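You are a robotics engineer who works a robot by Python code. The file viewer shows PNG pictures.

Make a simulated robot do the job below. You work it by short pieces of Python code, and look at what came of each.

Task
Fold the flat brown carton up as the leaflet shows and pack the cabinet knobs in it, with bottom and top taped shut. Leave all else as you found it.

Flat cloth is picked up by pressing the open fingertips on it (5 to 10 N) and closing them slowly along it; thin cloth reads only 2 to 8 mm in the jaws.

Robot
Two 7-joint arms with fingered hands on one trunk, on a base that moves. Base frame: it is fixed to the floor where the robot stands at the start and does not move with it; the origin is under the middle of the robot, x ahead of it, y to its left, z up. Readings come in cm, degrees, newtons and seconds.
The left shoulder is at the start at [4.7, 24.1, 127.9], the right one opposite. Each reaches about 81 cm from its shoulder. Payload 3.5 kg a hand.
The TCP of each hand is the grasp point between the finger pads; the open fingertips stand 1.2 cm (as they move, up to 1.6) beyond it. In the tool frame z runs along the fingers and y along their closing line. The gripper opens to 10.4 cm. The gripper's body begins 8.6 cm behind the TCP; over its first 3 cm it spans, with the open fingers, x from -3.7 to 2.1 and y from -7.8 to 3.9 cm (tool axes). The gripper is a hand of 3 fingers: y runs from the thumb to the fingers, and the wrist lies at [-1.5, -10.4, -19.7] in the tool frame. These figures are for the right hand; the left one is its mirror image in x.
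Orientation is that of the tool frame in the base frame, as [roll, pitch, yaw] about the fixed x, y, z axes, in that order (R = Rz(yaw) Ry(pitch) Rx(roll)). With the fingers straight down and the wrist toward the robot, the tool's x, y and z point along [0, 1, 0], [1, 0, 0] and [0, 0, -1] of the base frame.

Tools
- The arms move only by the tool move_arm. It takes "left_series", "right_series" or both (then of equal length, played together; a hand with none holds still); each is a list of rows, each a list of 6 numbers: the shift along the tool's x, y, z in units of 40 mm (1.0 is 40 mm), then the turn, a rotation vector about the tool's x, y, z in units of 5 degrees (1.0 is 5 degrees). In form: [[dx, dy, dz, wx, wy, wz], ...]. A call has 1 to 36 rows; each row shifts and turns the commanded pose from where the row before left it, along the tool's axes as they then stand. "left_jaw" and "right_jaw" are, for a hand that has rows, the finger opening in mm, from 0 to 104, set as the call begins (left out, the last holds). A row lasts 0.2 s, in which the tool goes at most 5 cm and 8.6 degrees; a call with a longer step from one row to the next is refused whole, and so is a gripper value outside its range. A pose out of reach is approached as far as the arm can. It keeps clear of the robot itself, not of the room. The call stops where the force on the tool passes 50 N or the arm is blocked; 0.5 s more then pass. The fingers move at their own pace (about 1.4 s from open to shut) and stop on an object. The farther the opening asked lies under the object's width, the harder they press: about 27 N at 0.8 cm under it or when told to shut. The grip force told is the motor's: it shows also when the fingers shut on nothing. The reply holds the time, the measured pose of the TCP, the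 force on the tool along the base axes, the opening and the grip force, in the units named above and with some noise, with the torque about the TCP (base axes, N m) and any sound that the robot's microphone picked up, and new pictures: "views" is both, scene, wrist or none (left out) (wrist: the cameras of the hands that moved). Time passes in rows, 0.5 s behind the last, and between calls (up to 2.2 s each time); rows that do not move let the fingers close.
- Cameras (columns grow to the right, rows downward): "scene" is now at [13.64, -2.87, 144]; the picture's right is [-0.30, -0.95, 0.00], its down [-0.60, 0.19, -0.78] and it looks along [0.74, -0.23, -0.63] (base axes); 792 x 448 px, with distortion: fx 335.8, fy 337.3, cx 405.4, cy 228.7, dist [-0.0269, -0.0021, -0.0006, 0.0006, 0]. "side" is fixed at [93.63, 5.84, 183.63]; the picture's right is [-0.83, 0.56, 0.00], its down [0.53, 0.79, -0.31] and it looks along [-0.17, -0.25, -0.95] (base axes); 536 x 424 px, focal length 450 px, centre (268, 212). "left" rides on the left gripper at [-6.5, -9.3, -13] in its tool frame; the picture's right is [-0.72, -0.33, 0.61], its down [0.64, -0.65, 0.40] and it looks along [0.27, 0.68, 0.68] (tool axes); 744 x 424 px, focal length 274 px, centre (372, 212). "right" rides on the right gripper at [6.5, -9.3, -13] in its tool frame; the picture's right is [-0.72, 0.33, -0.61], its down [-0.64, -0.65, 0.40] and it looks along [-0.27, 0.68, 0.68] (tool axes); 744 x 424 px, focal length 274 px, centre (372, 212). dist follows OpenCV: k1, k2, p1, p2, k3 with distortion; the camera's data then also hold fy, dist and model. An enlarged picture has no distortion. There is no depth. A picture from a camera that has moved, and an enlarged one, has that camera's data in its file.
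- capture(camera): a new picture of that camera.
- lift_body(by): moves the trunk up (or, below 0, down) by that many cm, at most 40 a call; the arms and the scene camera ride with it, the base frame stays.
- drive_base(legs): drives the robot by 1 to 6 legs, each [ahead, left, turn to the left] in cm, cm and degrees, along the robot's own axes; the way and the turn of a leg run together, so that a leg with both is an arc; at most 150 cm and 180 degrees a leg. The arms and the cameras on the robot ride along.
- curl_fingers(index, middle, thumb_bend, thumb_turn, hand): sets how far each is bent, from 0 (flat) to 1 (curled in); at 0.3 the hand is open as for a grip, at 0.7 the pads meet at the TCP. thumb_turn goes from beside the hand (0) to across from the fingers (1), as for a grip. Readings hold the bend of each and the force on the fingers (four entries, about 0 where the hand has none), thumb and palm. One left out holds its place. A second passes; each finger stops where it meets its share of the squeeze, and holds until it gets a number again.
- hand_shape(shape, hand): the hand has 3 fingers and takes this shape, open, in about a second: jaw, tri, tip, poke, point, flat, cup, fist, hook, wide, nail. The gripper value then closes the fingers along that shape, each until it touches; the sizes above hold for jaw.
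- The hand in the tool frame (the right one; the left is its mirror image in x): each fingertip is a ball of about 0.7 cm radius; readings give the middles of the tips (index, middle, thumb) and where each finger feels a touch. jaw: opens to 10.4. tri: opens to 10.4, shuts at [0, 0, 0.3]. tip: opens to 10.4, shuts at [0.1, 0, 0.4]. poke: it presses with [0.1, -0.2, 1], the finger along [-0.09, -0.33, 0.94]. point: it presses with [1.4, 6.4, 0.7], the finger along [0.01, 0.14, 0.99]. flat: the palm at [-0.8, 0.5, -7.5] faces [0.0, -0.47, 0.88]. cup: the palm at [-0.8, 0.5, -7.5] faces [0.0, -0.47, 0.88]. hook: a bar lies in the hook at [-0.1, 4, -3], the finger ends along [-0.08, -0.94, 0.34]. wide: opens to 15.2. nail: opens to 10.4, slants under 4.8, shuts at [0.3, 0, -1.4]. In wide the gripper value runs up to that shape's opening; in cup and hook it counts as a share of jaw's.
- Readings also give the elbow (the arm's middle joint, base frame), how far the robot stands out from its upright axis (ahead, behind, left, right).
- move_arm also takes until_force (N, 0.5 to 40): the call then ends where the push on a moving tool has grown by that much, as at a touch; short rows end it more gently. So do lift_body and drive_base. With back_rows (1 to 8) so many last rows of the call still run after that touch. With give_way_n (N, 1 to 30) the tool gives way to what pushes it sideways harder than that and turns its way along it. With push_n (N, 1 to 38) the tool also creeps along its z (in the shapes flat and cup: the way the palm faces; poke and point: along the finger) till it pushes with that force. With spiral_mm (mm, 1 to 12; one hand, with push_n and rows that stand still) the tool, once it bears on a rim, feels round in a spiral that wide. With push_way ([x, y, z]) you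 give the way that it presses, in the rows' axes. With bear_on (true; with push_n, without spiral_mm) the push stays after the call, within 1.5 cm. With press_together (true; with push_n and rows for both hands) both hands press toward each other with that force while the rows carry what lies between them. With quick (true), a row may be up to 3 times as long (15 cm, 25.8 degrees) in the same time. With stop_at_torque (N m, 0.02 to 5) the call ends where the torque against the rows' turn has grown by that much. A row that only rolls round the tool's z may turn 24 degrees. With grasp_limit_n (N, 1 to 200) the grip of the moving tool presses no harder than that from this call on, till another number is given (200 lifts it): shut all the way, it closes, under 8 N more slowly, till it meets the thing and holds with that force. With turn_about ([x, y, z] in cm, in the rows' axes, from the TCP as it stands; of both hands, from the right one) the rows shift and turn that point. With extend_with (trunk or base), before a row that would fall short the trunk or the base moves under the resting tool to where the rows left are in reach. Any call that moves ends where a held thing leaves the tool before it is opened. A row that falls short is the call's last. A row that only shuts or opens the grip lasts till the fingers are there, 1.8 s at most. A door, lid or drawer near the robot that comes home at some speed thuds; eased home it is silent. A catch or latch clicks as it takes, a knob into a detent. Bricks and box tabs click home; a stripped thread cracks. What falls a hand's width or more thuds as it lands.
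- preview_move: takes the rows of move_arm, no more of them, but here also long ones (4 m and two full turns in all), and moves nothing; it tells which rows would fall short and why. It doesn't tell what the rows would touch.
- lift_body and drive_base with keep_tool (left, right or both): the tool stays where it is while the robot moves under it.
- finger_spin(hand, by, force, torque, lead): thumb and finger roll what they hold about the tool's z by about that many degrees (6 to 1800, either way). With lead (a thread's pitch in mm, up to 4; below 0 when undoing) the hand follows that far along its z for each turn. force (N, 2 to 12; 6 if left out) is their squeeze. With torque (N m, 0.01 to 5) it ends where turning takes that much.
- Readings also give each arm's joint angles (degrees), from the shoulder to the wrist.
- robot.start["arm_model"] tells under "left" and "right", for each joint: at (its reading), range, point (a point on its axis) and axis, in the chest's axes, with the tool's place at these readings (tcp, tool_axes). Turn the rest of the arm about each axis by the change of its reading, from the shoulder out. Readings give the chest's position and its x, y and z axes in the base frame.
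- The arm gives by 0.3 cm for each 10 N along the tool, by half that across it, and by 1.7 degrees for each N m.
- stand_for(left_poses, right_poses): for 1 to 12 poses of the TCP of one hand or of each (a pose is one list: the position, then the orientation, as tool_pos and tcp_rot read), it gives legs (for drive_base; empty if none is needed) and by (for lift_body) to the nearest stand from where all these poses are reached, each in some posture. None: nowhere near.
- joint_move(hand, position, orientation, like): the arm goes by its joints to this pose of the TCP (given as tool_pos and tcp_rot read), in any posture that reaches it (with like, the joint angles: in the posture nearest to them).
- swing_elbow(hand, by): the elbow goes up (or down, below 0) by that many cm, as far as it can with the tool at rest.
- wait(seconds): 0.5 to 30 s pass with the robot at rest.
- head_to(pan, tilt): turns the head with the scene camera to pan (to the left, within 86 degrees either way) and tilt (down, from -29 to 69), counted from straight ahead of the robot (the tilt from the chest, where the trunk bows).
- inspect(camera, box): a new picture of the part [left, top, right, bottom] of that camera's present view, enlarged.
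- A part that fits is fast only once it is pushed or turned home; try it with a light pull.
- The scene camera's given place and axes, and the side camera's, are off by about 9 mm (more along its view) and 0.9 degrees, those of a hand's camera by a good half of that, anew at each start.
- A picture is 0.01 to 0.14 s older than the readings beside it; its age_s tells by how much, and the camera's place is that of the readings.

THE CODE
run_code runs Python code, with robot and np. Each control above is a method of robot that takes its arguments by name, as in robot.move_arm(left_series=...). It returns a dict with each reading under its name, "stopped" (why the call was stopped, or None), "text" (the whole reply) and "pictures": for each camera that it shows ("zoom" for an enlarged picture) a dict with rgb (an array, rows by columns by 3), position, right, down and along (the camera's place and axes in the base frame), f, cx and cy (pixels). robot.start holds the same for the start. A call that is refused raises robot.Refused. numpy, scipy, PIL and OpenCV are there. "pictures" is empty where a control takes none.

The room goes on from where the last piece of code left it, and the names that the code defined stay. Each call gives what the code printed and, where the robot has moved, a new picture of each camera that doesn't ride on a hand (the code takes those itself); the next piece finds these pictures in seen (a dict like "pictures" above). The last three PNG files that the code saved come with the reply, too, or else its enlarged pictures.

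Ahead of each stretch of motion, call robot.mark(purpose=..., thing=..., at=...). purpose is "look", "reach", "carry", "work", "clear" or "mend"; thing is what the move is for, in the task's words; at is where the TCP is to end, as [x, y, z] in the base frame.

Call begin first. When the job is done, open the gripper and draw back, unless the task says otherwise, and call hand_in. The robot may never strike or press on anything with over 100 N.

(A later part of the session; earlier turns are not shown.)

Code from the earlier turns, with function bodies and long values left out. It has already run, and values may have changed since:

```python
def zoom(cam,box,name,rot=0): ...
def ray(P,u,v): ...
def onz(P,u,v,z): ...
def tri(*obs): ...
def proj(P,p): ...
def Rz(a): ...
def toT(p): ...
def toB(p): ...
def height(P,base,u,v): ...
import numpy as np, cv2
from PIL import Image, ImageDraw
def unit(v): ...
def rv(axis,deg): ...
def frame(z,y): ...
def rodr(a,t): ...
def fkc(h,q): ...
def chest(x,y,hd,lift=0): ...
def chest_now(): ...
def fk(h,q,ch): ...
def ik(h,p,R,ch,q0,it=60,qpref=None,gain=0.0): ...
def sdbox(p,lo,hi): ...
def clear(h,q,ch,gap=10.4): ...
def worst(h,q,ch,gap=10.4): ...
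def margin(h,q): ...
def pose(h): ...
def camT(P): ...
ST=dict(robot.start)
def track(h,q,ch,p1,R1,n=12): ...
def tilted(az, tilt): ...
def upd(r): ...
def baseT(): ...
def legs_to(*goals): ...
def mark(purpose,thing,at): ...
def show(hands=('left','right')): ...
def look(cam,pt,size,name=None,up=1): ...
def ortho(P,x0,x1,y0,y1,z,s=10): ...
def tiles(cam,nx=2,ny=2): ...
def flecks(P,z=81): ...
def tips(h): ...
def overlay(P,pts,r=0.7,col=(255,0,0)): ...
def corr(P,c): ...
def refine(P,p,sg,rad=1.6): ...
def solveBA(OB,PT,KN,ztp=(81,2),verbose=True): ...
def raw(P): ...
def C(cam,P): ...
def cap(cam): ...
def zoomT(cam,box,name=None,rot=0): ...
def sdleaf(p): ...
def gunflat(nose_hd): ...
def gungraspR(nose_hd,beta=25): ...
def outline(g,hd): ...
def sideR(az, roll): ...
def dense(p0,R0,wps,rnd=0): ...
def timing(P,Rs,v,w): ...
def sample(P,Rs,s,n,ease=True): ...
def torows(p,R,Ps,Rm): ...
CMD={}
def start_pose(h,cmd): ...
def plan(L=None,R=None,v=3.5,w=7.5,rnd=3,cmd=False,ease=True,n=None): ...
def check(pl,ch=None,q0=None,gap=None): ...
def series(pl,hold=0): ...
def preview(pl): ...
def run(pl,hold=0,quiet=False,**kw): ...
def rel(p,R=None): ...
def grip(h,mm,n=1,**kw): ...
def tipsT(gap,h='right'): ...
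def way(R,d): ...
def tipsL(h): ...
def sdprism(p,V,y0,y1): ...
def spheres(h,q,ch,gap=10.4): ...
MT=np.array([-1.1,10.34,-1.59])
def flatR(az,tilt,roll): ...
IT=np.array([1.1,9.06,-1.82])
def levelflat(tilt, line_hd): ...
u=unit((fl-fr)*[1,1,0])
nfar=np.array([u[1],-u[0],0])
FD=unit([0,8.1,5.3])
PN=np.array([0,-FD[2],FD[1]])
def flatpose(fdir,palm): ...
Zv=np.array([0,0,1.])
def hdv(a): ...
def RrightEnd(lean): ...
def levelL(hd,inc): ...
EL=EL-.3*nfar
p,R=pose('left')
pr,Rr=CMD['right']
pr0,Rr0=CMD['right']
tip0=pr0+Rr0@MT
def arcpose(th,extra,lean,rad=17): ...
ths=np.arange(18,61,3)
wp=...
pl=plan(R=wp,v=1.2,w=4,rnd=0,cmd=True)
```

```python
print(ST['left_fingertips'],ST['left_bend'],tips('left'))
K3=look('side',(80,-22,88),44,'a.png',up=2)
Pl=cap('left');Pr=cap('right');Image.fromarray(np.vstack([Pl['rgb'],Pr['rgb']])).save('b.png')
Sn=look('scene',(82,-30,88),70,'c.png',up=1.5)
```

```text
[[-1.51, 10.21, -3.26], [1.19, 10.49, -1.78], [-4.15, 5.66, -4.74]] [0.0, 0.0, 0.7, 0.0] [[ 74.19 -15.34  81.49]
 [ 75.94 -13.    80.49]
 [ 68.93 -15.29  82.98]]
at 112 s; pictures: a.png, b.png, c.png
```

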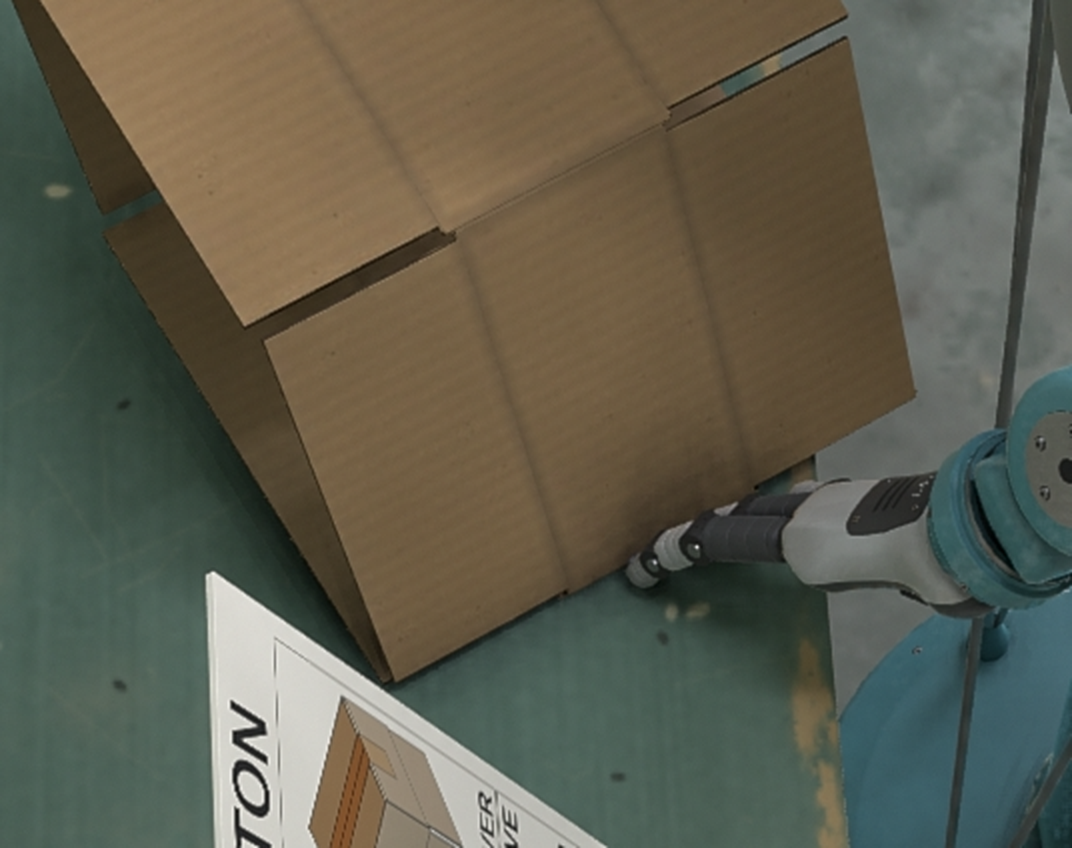

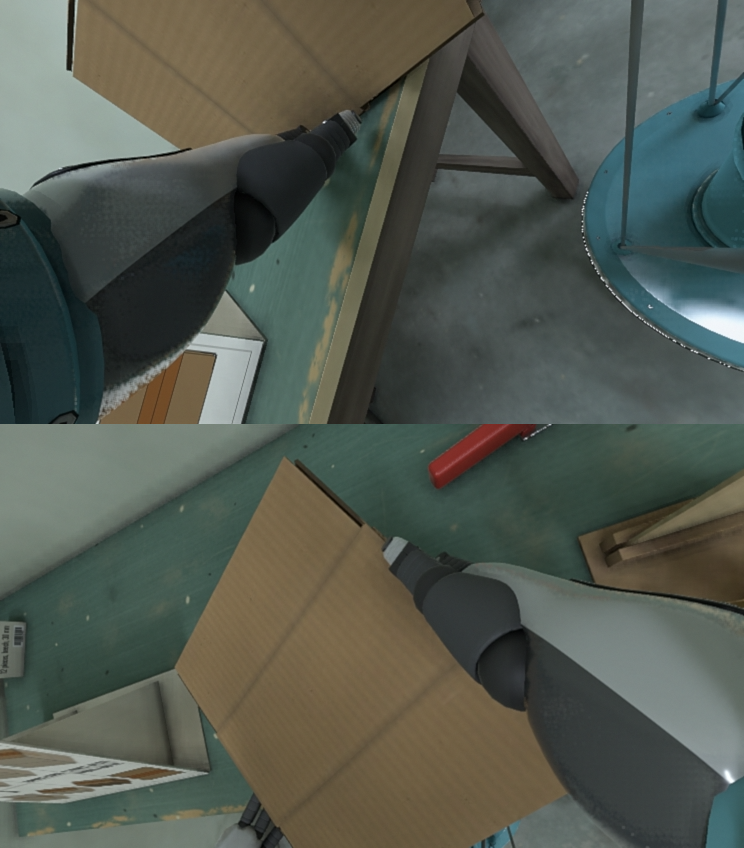

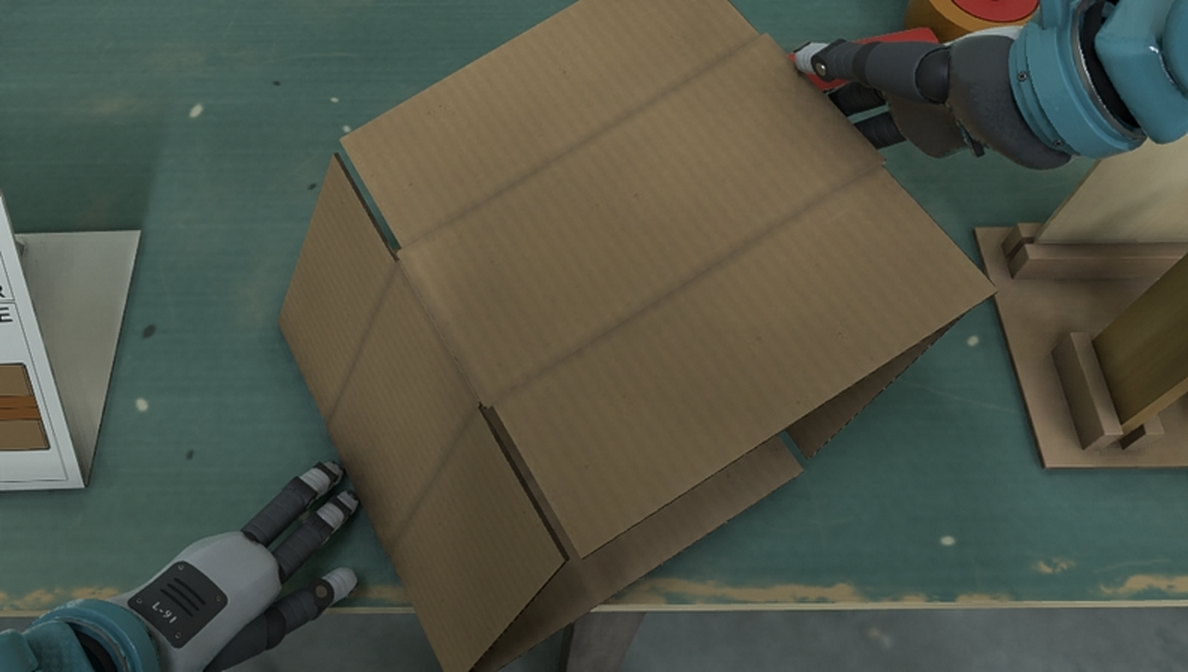

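```python
def uvz(p): d=np.array(p)-EL;return np.array([d@-u,d@nfar,p[2]-80.2]).round(2)
for n,o in dict(TLfar=[(K3,454,236),(Sn,399,258)],TLnear=[(K3,668,122),(Sn,483,405)],TRfar=[(Sn,766,33),(Pr,365,101)],longflap_far_L=[(K3,245,327),(Sn,341,140),(Pr,176,242)],
   BLfar=[(K3,395,680),(Sn,279,322)],shortflap_far_top=[(K3,265,341),(Sn,334,154)],TLnear_flap=[(K3,846,17),(Sn,583,558)]).items():
    p,e=tri(*o);print(n,p,uvz(p),e)
print(uvz(onz(K3,104,233,80.4)),uvz(onz(Sn,804,470,80.4)))
pr,Rr=pose('right');print(uvz(pr+Rr@np.array([-1,4.98,-5.45])),[uvz(t) for t in tips('right')],[uvz(t) for t in tips('left')])
```

```text
TLfar [ 82.75 -19.24  95.81] [ 7.2   4.73 15.61] [0.04, 0.04]
TLnear [ 74.3  -23.89  95.97] [ 7.24 -4.91 15.77] [0.06, 0.06]
TRfar [ 94.63 -39.71 100.3 ] [30.86  5.37 20.1 ] [0.02, 0.02]
longflap_far_L [ 90.78 -15.46  95.88] [ 7.73 13.6  15.68] [0.09, 0.15, 0.15]
BLfar [86.71 -9.18 80.73] [ 0.27 13.03  0.53] [0.14, 0.14]
shortflap_far_top [ 89.96 -15.05  95.57] [ 6.97 13.08 15.37] [0.1, 0.1]
TLnear_flap [ 67.01 -28.52  95.93] [  7.81 -13.53  15.73] [0.1, 0.1]
[27.2  12.68  0.2 ] [ 25.31 -12.82   0.2 ]
[30.96 -3.19 20.05] [array([30.99,  1.52, 16.37]), array([30.26, -0.25, 14.31]), array([30.82,  1.73, 21.73])] [array([-0.32, -0.92,  1.29]), array([-1.54,  1.74,  0.29]), array([-2.88, -5.51,  2.78])]
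at 112 s; pictures: none, as the robot has not moved
```

```python
def P3(a,n,z): return np.array([EL[0],EL[1],80.2])-a*u+n*nfar+z*Zv
cpt=np.array([-1,4.98,-5.45]);pr,Rr=pose('right');Rc0=Rr
def cpose(a,n,z,over,lean=0):
    R=rv(nfar,-over*np.sign(np.cross(nfar,u)@Zv)*1.0)@Rc0
    return P3(a,n,z)-R@cpt,R
print((cpose(30,0,0,30)[1]@PN)@u,(cpose(30,0,0,30)[1]@PN)[2])
wp=[cpose(30.2,-3,19.2,18),cpose(27.8,-2.5,17.4,30),cpose(24.2,-2,17.0,32)]
pl=plan(R=wp,v=1.0,w=4,rnd=1);check(pl);preview(pl)
```

```text
0.8667632796068733 -0.49871974790140083
right 13 rows; ik err 0.01 worst ('rack', 9.8, 'upper', 12) q [  22.   28.  -47.  133.   12. -103.  111.] elbow [ 63.2 -60.6 102.4]
every row is in reach
right fingertips at the last pose, as now bent (base frame): [[59.0, -77.6, 94.1], [57.6, -78.7, 92.3], [59.4, -74.5, 98.4]]
at 112 s; pictures: scene, side
```

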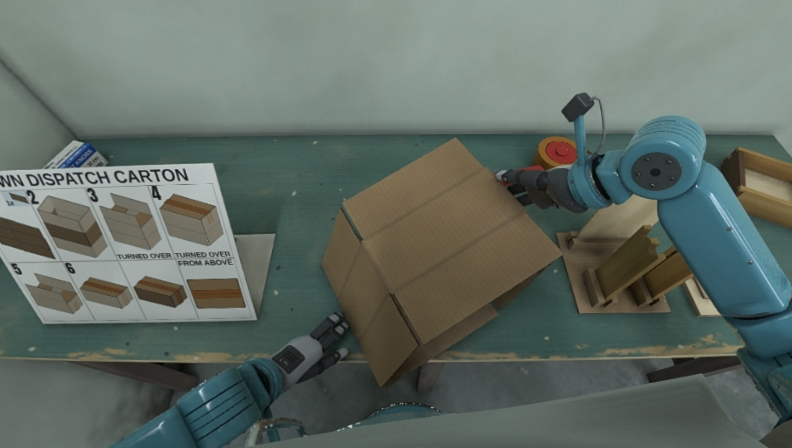

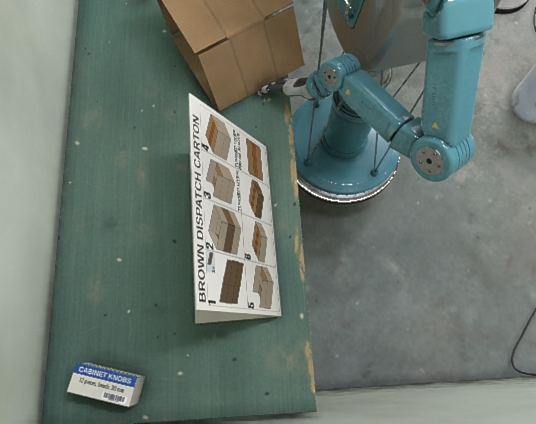

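```python
mark('work','flat brown carton',wp[-1][0])
run(pl,hold=3);show(('left',))
Sn=look('scene',(80,-26,88),66,'a.png',up=1.5);K3=look('side',(80,-20,88),44,'b.png',up=2)
```

```text
t 115.5 stopped: None base [ 43.6 -26.5   7.5] chest z 128.18
right p [ 82.18 -31.19  94.68] z [ 0.02  0.54 -0.84] y [ 0.77 -0.54 -0.33] F [ 0.  -1.3  0.9] M [-0.1  -0.02 -0.03] gap 0.0 grip 0.1
   q [  22.   28.  -46.  133.   11. -102.  110.] elbow [ 63.2 -60.6 102.1] ff [1.9, 0.1, 0.0, 0.1, 0.1, 0.1] ('rack', 10.0, 'upper')
  > right joints allow a turn about the tool's z of: [50.0, -360.0]
  > left_touch: [[-1.57, 10.41, -2.36], [1.03, 10.47, -1.24], -]
  > right_touch: [[1.07, 5.95, -4.93], -, -]
t 115.5 stopped: None base [ 43.6 -26.5   7.5] chest z 128.18
left p [66.57 -7.96 79.83] z [ 0.01  0.2  -0.98] y [ 0.83 -0.55 -0.11] F [-1.   0.9  3.3] M [-0.21 -0.4   0.01] gap 9.6 grip 0.1
   q [ -2.  44. -53. 128.  -2. -62.  23.] elbow [ 41.9  16.8 104.5] ff [2.0, 4.9, 0.0, 0.1, 0.1, 0.0] ('table', 4.5, 'palm')
  > right joints allow a turn about the tool's z of: [50.0, -360.0]
  > left_touch: [[-1.57, 10.41, -2.36], [1.03, 10.47, -1.24], -]
  > right_touch: [[1.07, 5.95, -4.93], -, -]
at 115 s; pictures: scene, side, a.png, b.png
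```

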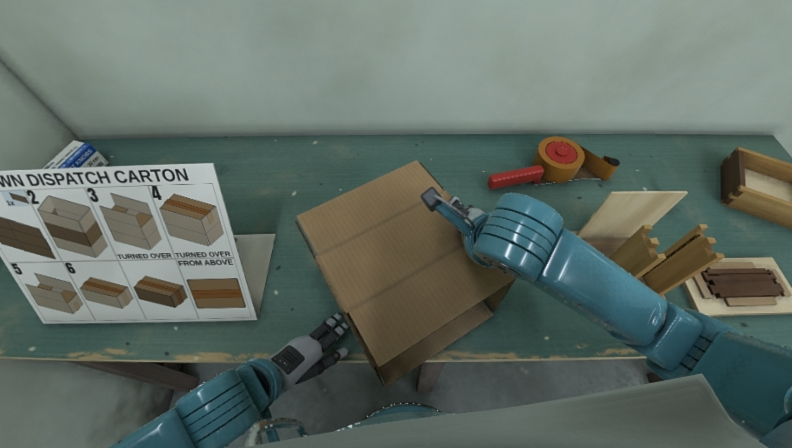

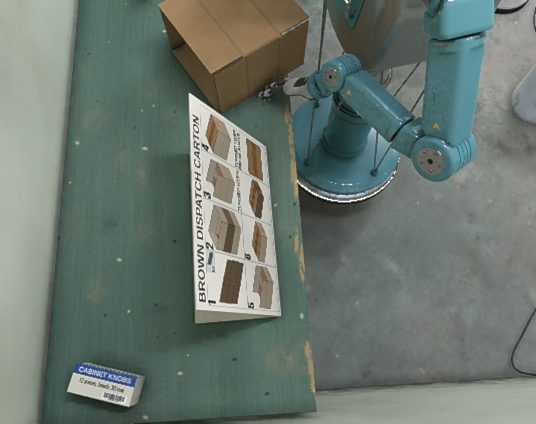

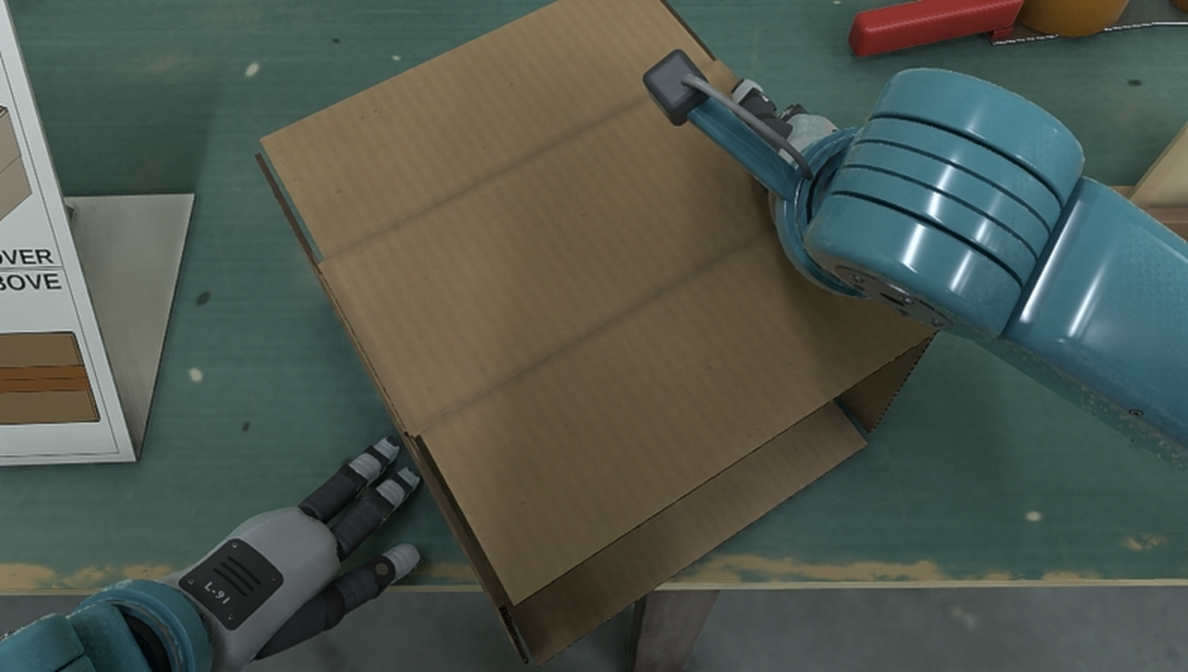

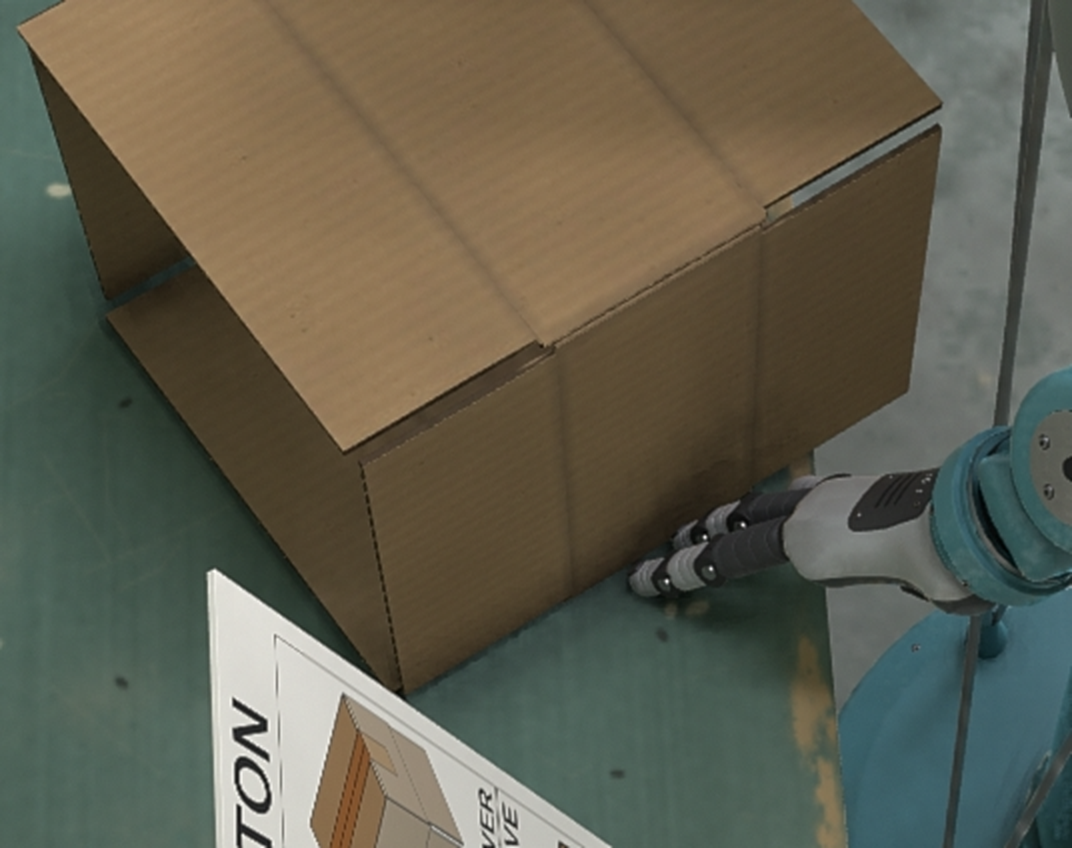

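```python
def theta_now():
    Sd=look('side',(80,-20,88),44,'b.png',up=2);return Sd
wp=[cpose(22.0,-2,16.9,35),cpose(19.9,-2,16.4,38)]
mark('work','flat brown carton',wp[-1][0])
run(plan(R=wp,v=1.0,w=4,rnd=1),hold=3);print(ST['left_finger forces'])
K4=look('side',(80,-20,88),44,'a.png',up=2)
run(plan(R=[cpose(22.0,-2,17.0,35),cpose(24.4,-2,17.3,32)],v=1.0,w=4,rnd=1),hold=3);print(ST['left_finger forces'])
K5=look('side',(80,-20,88),44,'b.png',up=2)
```

```text
t 117.8 stopped: None base [ 43.6 -26.5   7.5] chest z 128.18
right p [ 79.94 -27.69  93.32] z [ 0.07  0.45 -0.89] y [ 0.78 -0.57 -0.23] F [0.5 0.3 1.5] M [-0.06 -0.1  -0.01] gap 9.61 grip 0.0
   q [  24.   20.  -58.  130.   -1. -109.  113.] elbow [ 63.8 -56.4 100.8] ff [0.7, 0.0, 0.0, 0.0, 1.3, 0.0] ('rack', 10.2, 'upper')
  > right joints allow a turn about the tool's z of: [10.0, -360.0]
  > left_touch: [-, [1.0, 10.72, -1.42], -]
  > right_touch: [[1.15, 5.92, -4.97], -, [3.76, 5.76, -4.06]]
[0.0, 2.3, 0.1, 0.1, 0.1, 0.0]
t 120.1 stopped: None base [ 43.6 -26.5   7.5] chest z 128.18
right p [ 81.7  -31.26  94.89] z [ 0.02  0.53 -0.85] y [ 0.77 -0.55 -0.33] F [ 0.9 -0.4 -0.7] M [ 0.02  0.01 -0.02] gap 0.0 grip 0.1
   q [  23.   28.  -46.  134.   12. -104.  111.] elbow [ 63.3 -60.4 102.5] ff [0.7, 0.1, 0.0, 0.0, 0.0, 0.1] ('rack', 9.7, 'upper')
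  > right joints allow a turn about the tool's z of: [50.0, -360.0]
  > left_touch: [-, [1.01, 10.86, -1.55], -]
  > right_touch: [[1.05, 5.88, -4.54], -, -]
[0.0, 1.2, 0.0, 0.1, 0.0, 0.0]
at 120 s; pictures: scene, side, a.png, b.png
```

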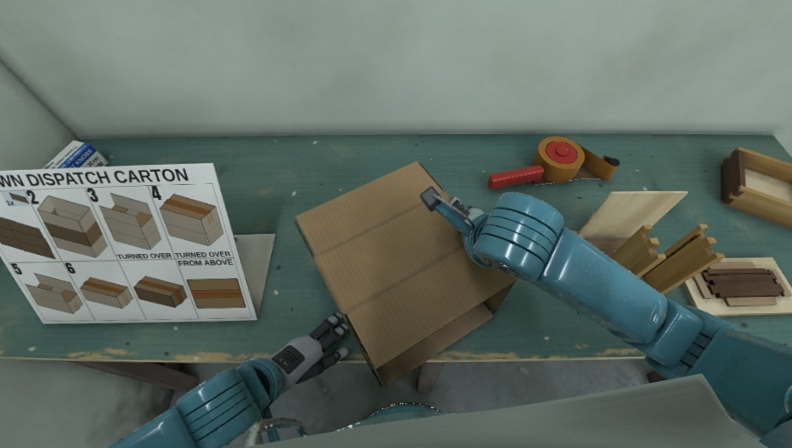

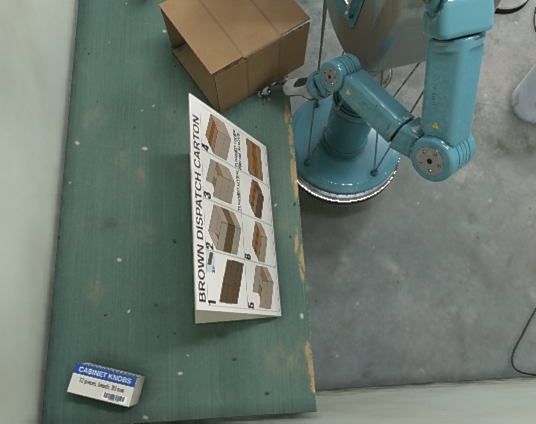

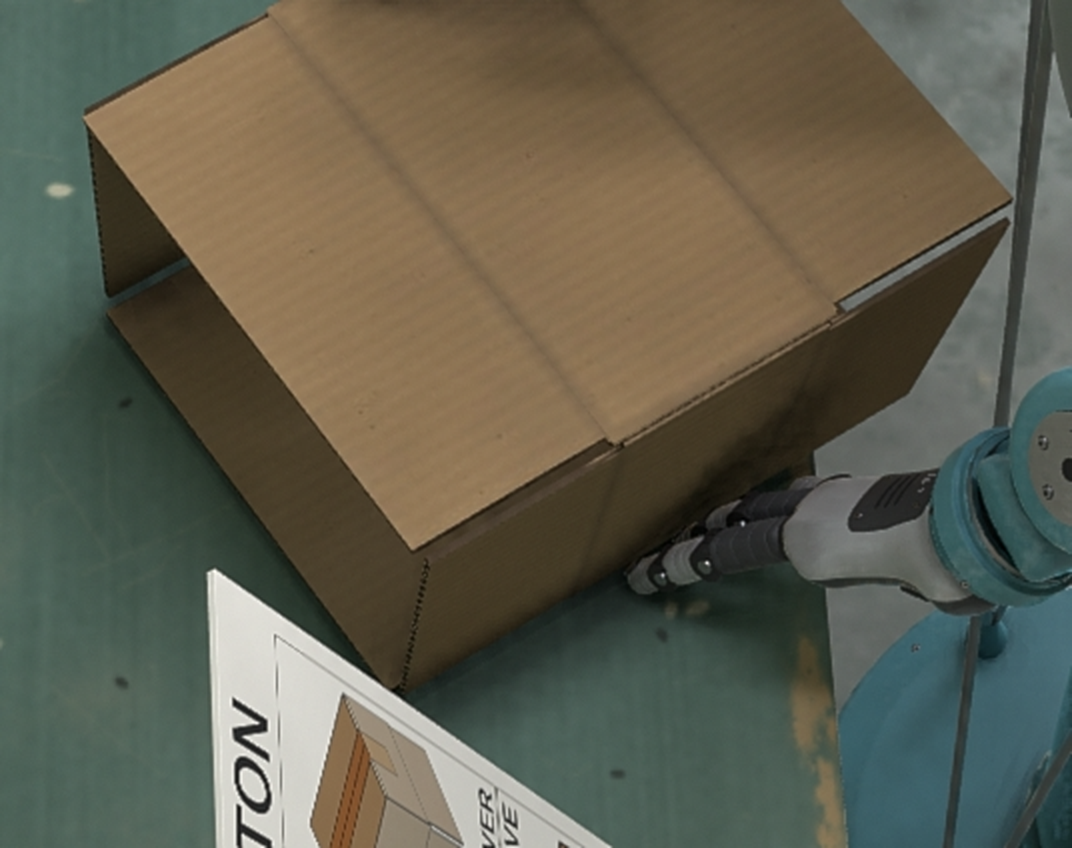

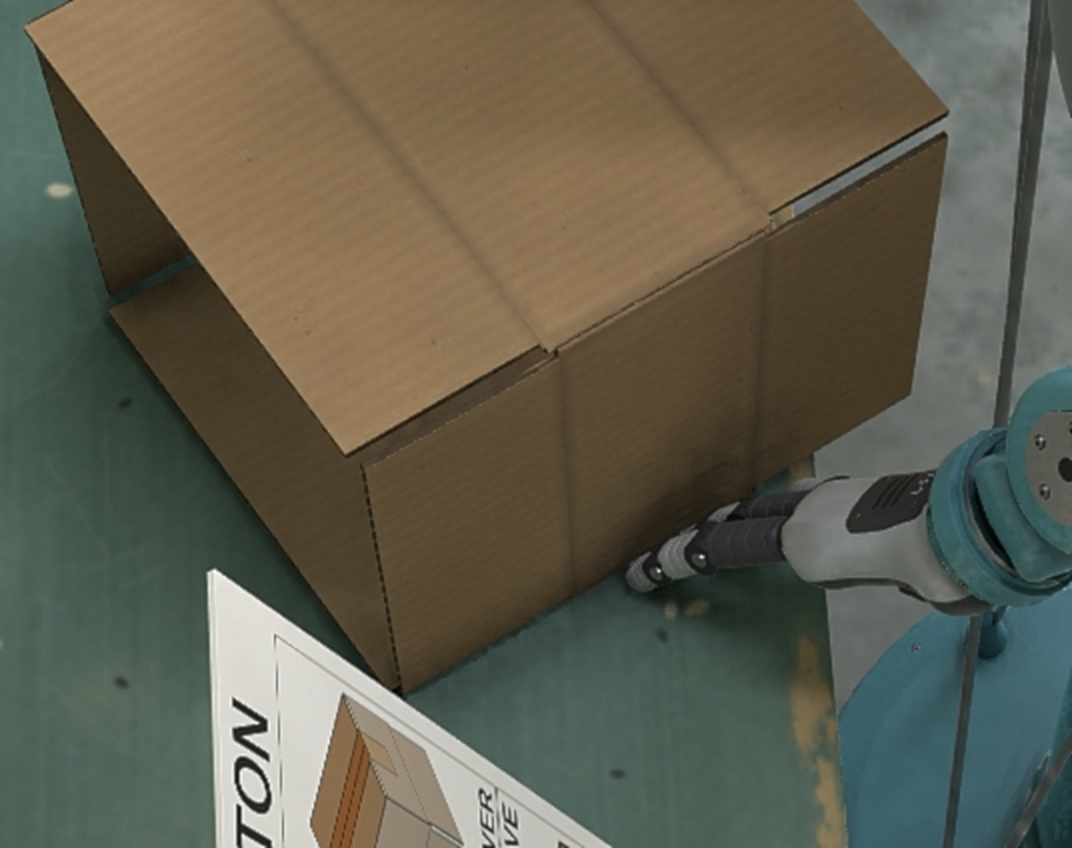

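```python
run(plan(R=[cpose(27.6,-2,17.2,32)],v=1.0,w=4,rnd=1),hold=3);print(ST['left_finger forces'])
K5=look('side',(80,-20,88),44,'b.png',up=2)
```

```text
t 122.2 stopped: None base [ 43.6 -26.5   7.5] chest z 128.18
right p [ 83.72 -34.12  94.7 ] z [ 0.02  0.53 -0.85] y [ 0.77 -0.55 -0.33] F [ 0.9 -0.9  1.3] M [-0.02 -0.07 -0.04] gap 0.0 grip 0.0
   q [ 22.  33. -41. 133.  17. -99. 108.] elbow [ 63.1 -63.1 103.2] ff [1.5, 0.0, 0.0, 0.0, 0.0, 0.1] ('rack', 10.1, 'fore')
  > right joints allow a turn about the tool's z of: [60.0, -90.0]
  > left_touch: [[-1.5, 10.45, -2.28], [0.96, 10.57, -1.44], -]
  > right_touch: [[1.26, 6.52, -4.42], -, -]
[1.3, 3.0, 0.0, 0.0, 0.0, 0.0]
at 122 s; pictures: scene, side, b.png
```

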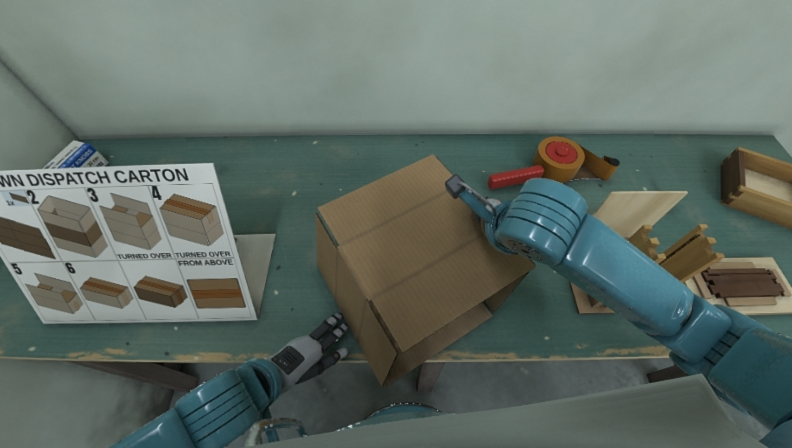

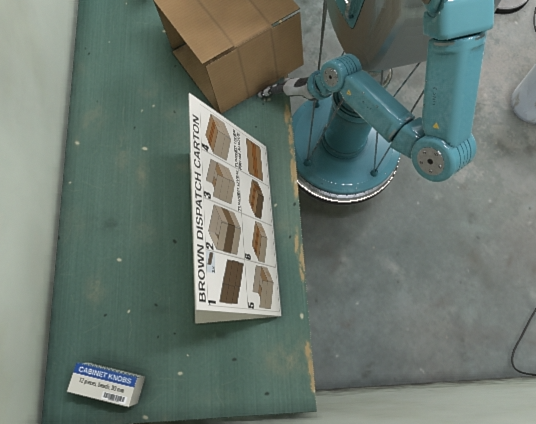

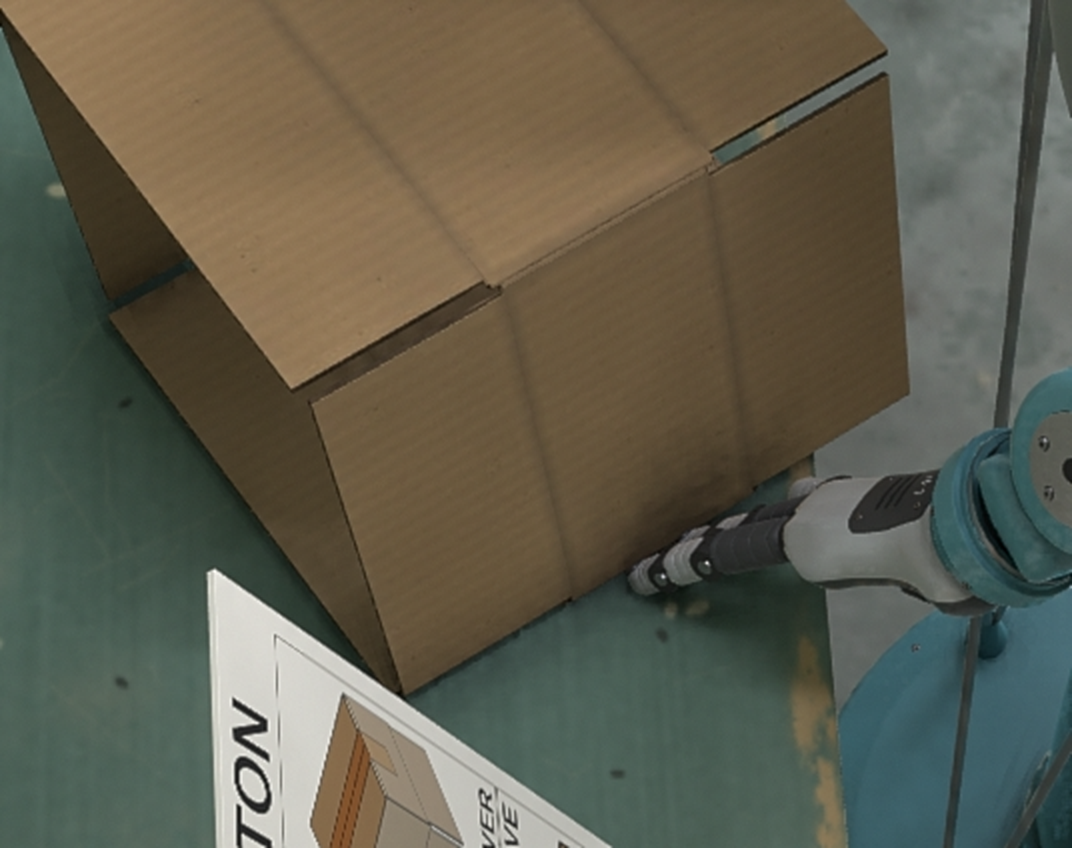

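```python
def corner(th,dz=0): t=np.radians(th);return 24.1+17*np.cos(t),17*np.sin(t)+dz
wp=[cpose(corner(t)[0],-2,corner(t,.6)[1],np.interp(t,[50,80],[24,32])) for t in (72,65,58)]
run(plan(R=wp,v=1.2,w=4,rnd=1),hold=4);print(ST['left_finger forces'])
K5=look('side',(80,-20,88),44,'b.png',up=2)
```

```text
t 124.7 stopped: None base [ 43.6 -26.5   7.5] chest z 128.18
right p [ 86.05 -38.57  93.36] z [-0.02  0.6  -0.8 ] y [ 0.76 -0.51 -0.41] F [ 0.1 -0.4  0.3] M [-0.01 -0.01 -0.02] gap 0.0 grip 0.0
   q [ 16.  41. -31. 128.  29. -85. 103.] elbow [ 60.9 -67.3 105.5] ff [0.9, 0.1, 0.0, 0.1, 0.0, 0.1] ('rack', 9.6, 'fore')
  > right joints allow a turn about the tool's z of: [80.0, -70.0]
  > left_touch: [-, [1.0, 10.75, -1.41], -]
  > right_touch: [[1.21, 6.33, -4.27], -, -]
[0.1, 2.1, 0.0, 0.0, 0.0, 0.0]
at 125 s; pictures: scene, side, b.png
```

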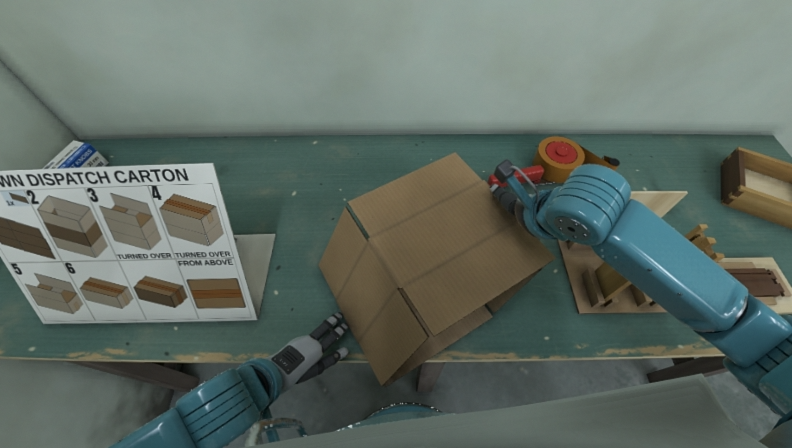

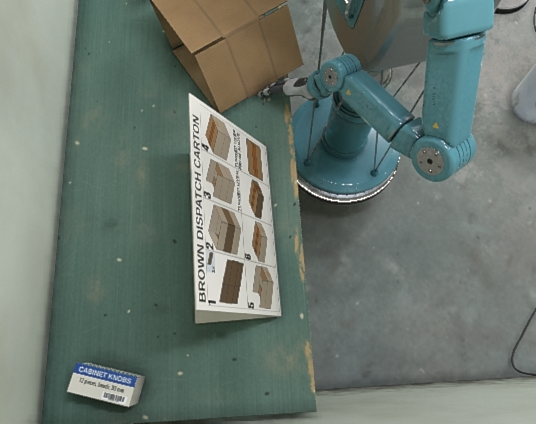

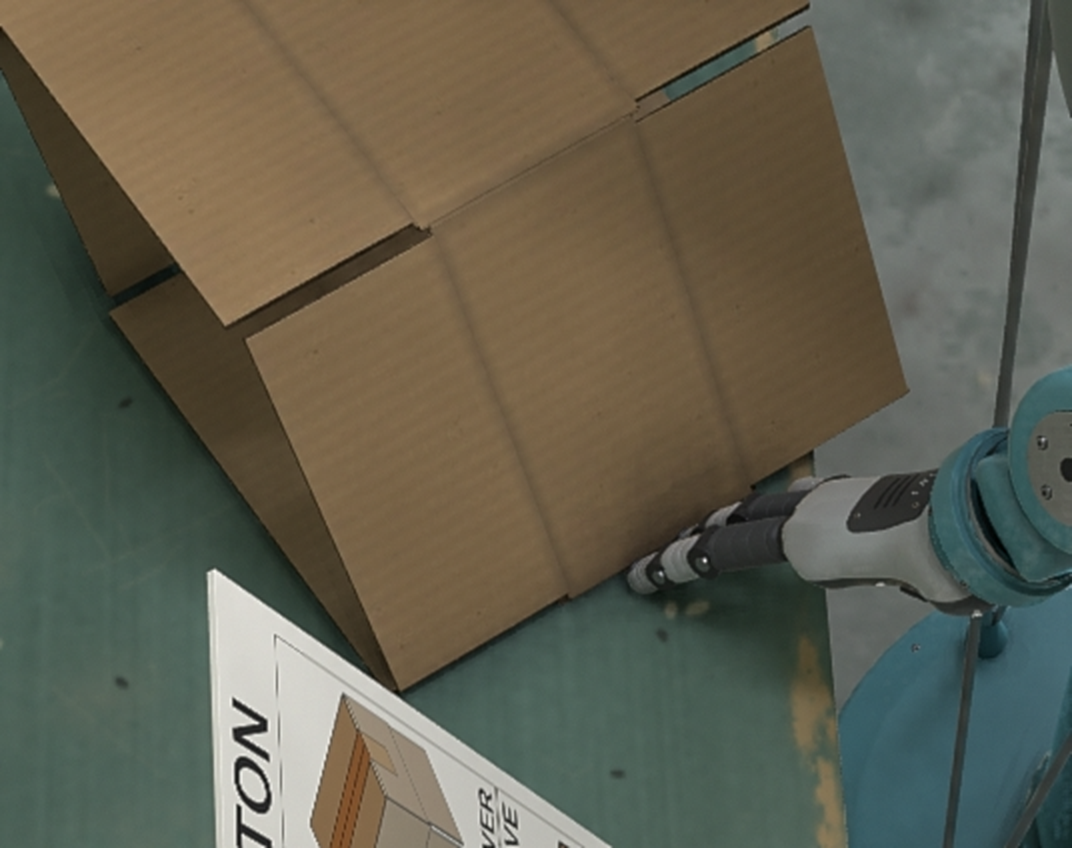

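```python
HP=[(IT-FD*s,r) for s,r in zip(np.linspace(0,8,9),np.linspace(.6,.95,9))]+[(MT-FD*s,r) for s,r in zip(np.linspace(0,9,10),np.linspace(.6,.95,10))]+[(np.array([4.4,5.4,-4.5]),.7),(np.array([4,3.4,-6]),1.0)]
def sd_par(a,z,a0,th):
    t=np.radians(th);V=np.array([[a0,0],[a0+17*np.cos(t),17*np.sin(t)],[a0+24+17*np.cos(t),17*np.sin(t)],[a0+24,0]])
    return sdprism(np.array([a,0,z]),V,-1,1) if False else (lambda x:(lambda ds,ins:-min(ds) if ins else min(ds))([np.linalg.norm(x-V[i]-np.clip((x-V[i])@(V[(i+1)%4]-V[i])/((V[(i+1)%4]-V[i])@(V[(i+1)%4]-V[i])),0,1)*(V[(i+1)%4]-V[i])) for i in range(4)],all((V[(i+1)%4]-V[i])[0]*(x-V[i])[1]-(V[(i+1)%4]-V[i])[1]*(x-V[i])[0]<=0 for i in range(4))))(np.array([a,z]))
def wallpose(a0,th,over,rt=12.5,nn=.5):
    R=cpose(0,0,0,over)[1];t=np.radians(th);e=np.array([np.cos(t),np.sin(t)]);no=np.array([np.sin(t),-np.cos(t)])
    for d in np.arange(9,-1,-.05):
        az=np.array([a0+24,0])+rt*e+d*no;p=P3(az[0],nn,az[1])-R@MT
        cl=min(sd_par(*uvz(p+R@c)[[0,2]],a0,th)-r for c,r in HP)
        if cl<.15: break
    return p,R
p,R=pose('right');print([uvz(t) for t in tips('right')],min(sd_par(*uvz(p+R@c)[[0,2]],0,58)-r for c,r in HP))
pL0,RL0=CMD['left']
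steps=[(0,58,24),(2.5,68,27),(5,78,30),(7.5,88,32),(9,98,33),(9,110,35)]
wR=[wallpose(*s) for s in steps];print([uvz(p+R@MT) for p,R in wR])
wR2=[wallpose(9,t,o) for t,o in [(120,33),(130,30),(140,26),(150,22),(158,20)]];print([uvz(p+R@MT) for p,R in wR2])
```

```text
[array([34.52,  2.86, 11.72]), array([35.64,  1.36,  9.91]), array([31.99,  3.12, 16.47])] -0.8601509679925734
[array([38.13,  0.5 ,  5.91]), array([38.04,  0.5 ,  8.82]), array([37.52,  0.5 , 10.97]), array([36.73,  0.5 , 12.32]), array([34.87,  0.5 , 12.89]), array([31.12,  0.5 , 12.62])]
[array([28.14,  0.5 , 11.63]), array([25.62,  0.5 , 10.12]), array([23.87,  0.5 ,  8.57]), array([22.52,  0.5 ,  6.86]), array([21.67,  0.5 ,  5.33])]
at 125 s; pictures: none, as the robot has not moved
```

```python
def explicit(L=None,R=None,cmd=False):
    out={}
    for h,w in (('left',L),('right',R)):
        if w is None: continue
        p,Rm=start_pose(h,cmd is True or cmd==h);out[h]=(p,Rm,np.array([x[0] for x in w]),np.array([x[1] for x in w]))
    return out
ss=np.linspace(0,1,13)[1:]
wL=[(pL0-9*s*u,RL0) for s in ss]
wR=[cpose(9*s+corner(58+54*s)[0],-2,corner(58+54*s,np.interp(s,[0,.5],[.5,0]))[1],np.interp(s,[0,.5,1],[24,32,35])) for s in ss]
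pl=explicit(L=wL,R=wR,cmd=True);check(pl)
mark('work','flat brown carton',wR[-1][0])
run(pl)
pL1,_=CMD['left']
pl=plan(L=[(pL1+6*u+[0,0,1],RL0),(pL1+18*u+[0,0,5],RL0)],R=wR2,v=1.6,w=4,rnd=1,cmd=True);check(pl)
```

```text
left 12 rows; ik err 0.0 worst ('table', 4.4, 'palm', 0) q [  6.  26. -58. 118.  -4. -72.  19.] elbow [46.4  9.3 99.9]
right 12 rows; ik err 0.0 worst ('rack', 9.9, 'fore', 0) q [ 20.  31. -45. 132.  10. -99. 109.] elbow [ 62.4 -62.3 102.8]
t 127.6 stopped: None base [ 43.6 -26.5   7.5] chest z 128.19
left p [ 70.84 -16.    79.62] z [ 0.01  0.21 -0.98] y [ 0.83 -0.55 -0.11] F [0.8 1.3 1. ] M [-0.08 -0.1   0.04] gap 0.0 grip 0.1
   q [  6.  26. -57. 118.  -4. -71.  19.] elbow [46.4  9.2 99.8] ff [1.3, 2.0, 0.0, 0.1, 0.0, 0.1] ('table', 4.3, 'palm')
right p [ 83.03 -33.35  93.1 ] z [ 0.04  0.5  -0.87] y [ 0.78 -0.55 -0.28] F [ 0.3 -0.9  0.8] M [ 0.01 -0.02  0.01] gap 0.0 grip 0.0
   q [ 21.  31. -46. 132.  10. -99. 109.] elbow [ 62.7 -62.4 102.5] ff [0.6, 0.1, 0.0, 0.0, 0.0, 0.0] ('rack', 10.5, 'fore')
  > left joints allow a turn about the tool's z of: [240.0, -50.0]
  > right joints allow a turn about the tool's z of: [20.0, -360.0]
  > left_touch: [[-1.57, 9.92, -3.23], [0.9, 10.7, -1.51], -]
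  > right_touch: [[1.09, 6.05, -4.56], -, -]
left 13 rows; ik err 0.0 worst ('table', 4.5, 'palm', 0) q [-13.  67. -44. 141.   1. -54.  32.] elbow [ 39.6  24.6 114.5]
right 13 rows; ik err 0.01 worst ('rack', 10.6, 'fore', 0) q [ 13.  27. -46. 128.  13. -88. 114.] elbow [ 59.1 -60.5 100.9]
at 128 s; pictures: scene, side
```

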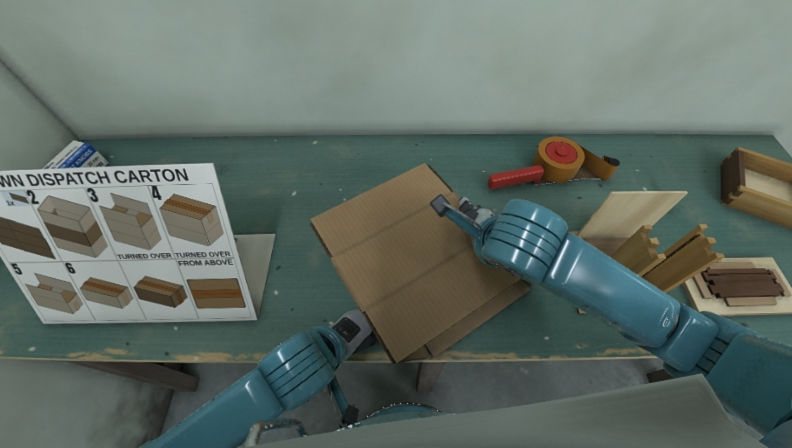

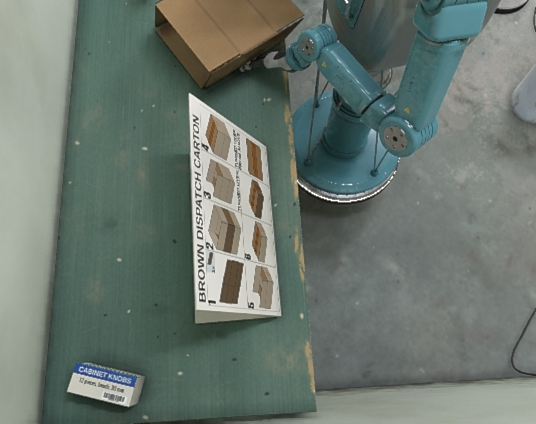

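```python
wR2=[wallpose(9,t,o) for t,o in [(120,33),(130,30),(140,26),(150,22)]]
pl=plan(L=[(pL1+7*u+[0,0,.6],RL0),(pL1+17*u+[3,0,2],RL0)],R=wR2,v=1.6,w=4,rnd=1,cmd=True);check(pl)
mark('work','flat brown carton',wR2[-1][0])
run(pl,hold=4)
Sn=look('scene',(80,-26,86),70,'a.png',up=1.5);K5=look('side',(83,-22,86),48,'b.png',up=2)
```

```text
left 12 rows; ik err 0.0 worst ('table', 4.4, 'palm', 0) q [ -6.  59. -47. 132.   5. -54.  25.] elbow [ 40.9  22.5 110.6]
right 12 rows; ik err 0.01 worst ('rack', 10.6, 'fore', 0) q [ 15.  27. -46. 130.  13. -91. 113.] elbow [ 59.8 -60.4 101.1]
t 132.0 stopped: None base [ 43.6 -26.5   7.5] chest z 128.13
left p [65.98 -0.92 81.71] z [ 0.    0.21 -0.98] y [ 0.82 -0.55 -0.12] F [-0.  -0.1  0. ] M [0.01 0.01 0.02] gap 9.61 grip 0.1
   q [ -5.  59. -47. 132.   6. -54.  25.] elbow [ 41.   22.5 110.5] ff [0.0, 0.1, 0.0, 0.1, 0.1, 0.1] ('table', 6.3, 'palm')
right p [ 79.47 -28.18  91.56] z [-0.03  0.65 -0.76] y [ 0.75 -0.49 -0.44] F [ 2.6 -1.4  6.8] M [-0.56 -0.59  0.03] gap 0.0 grip 0.0
   q [ 15.  27. -47. 131.  11. -92. 114.] elbow [ 59.9 -60.7 101. ] ff [0.1, 6.8, 0.0, 0.0, 0.0, 0.1] ('rack', 12.6, 'fore')
  > left joints allow a turn about the tool's z of: [260.0, -110.0]
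  > right joints allow a turn about the tool's z of: [60.0, -360.0]
  > right_touch: [-, [-1.07, 10.52, -1.54], -]
at 132 s; pictures: scene, side, a.png, b.png
```

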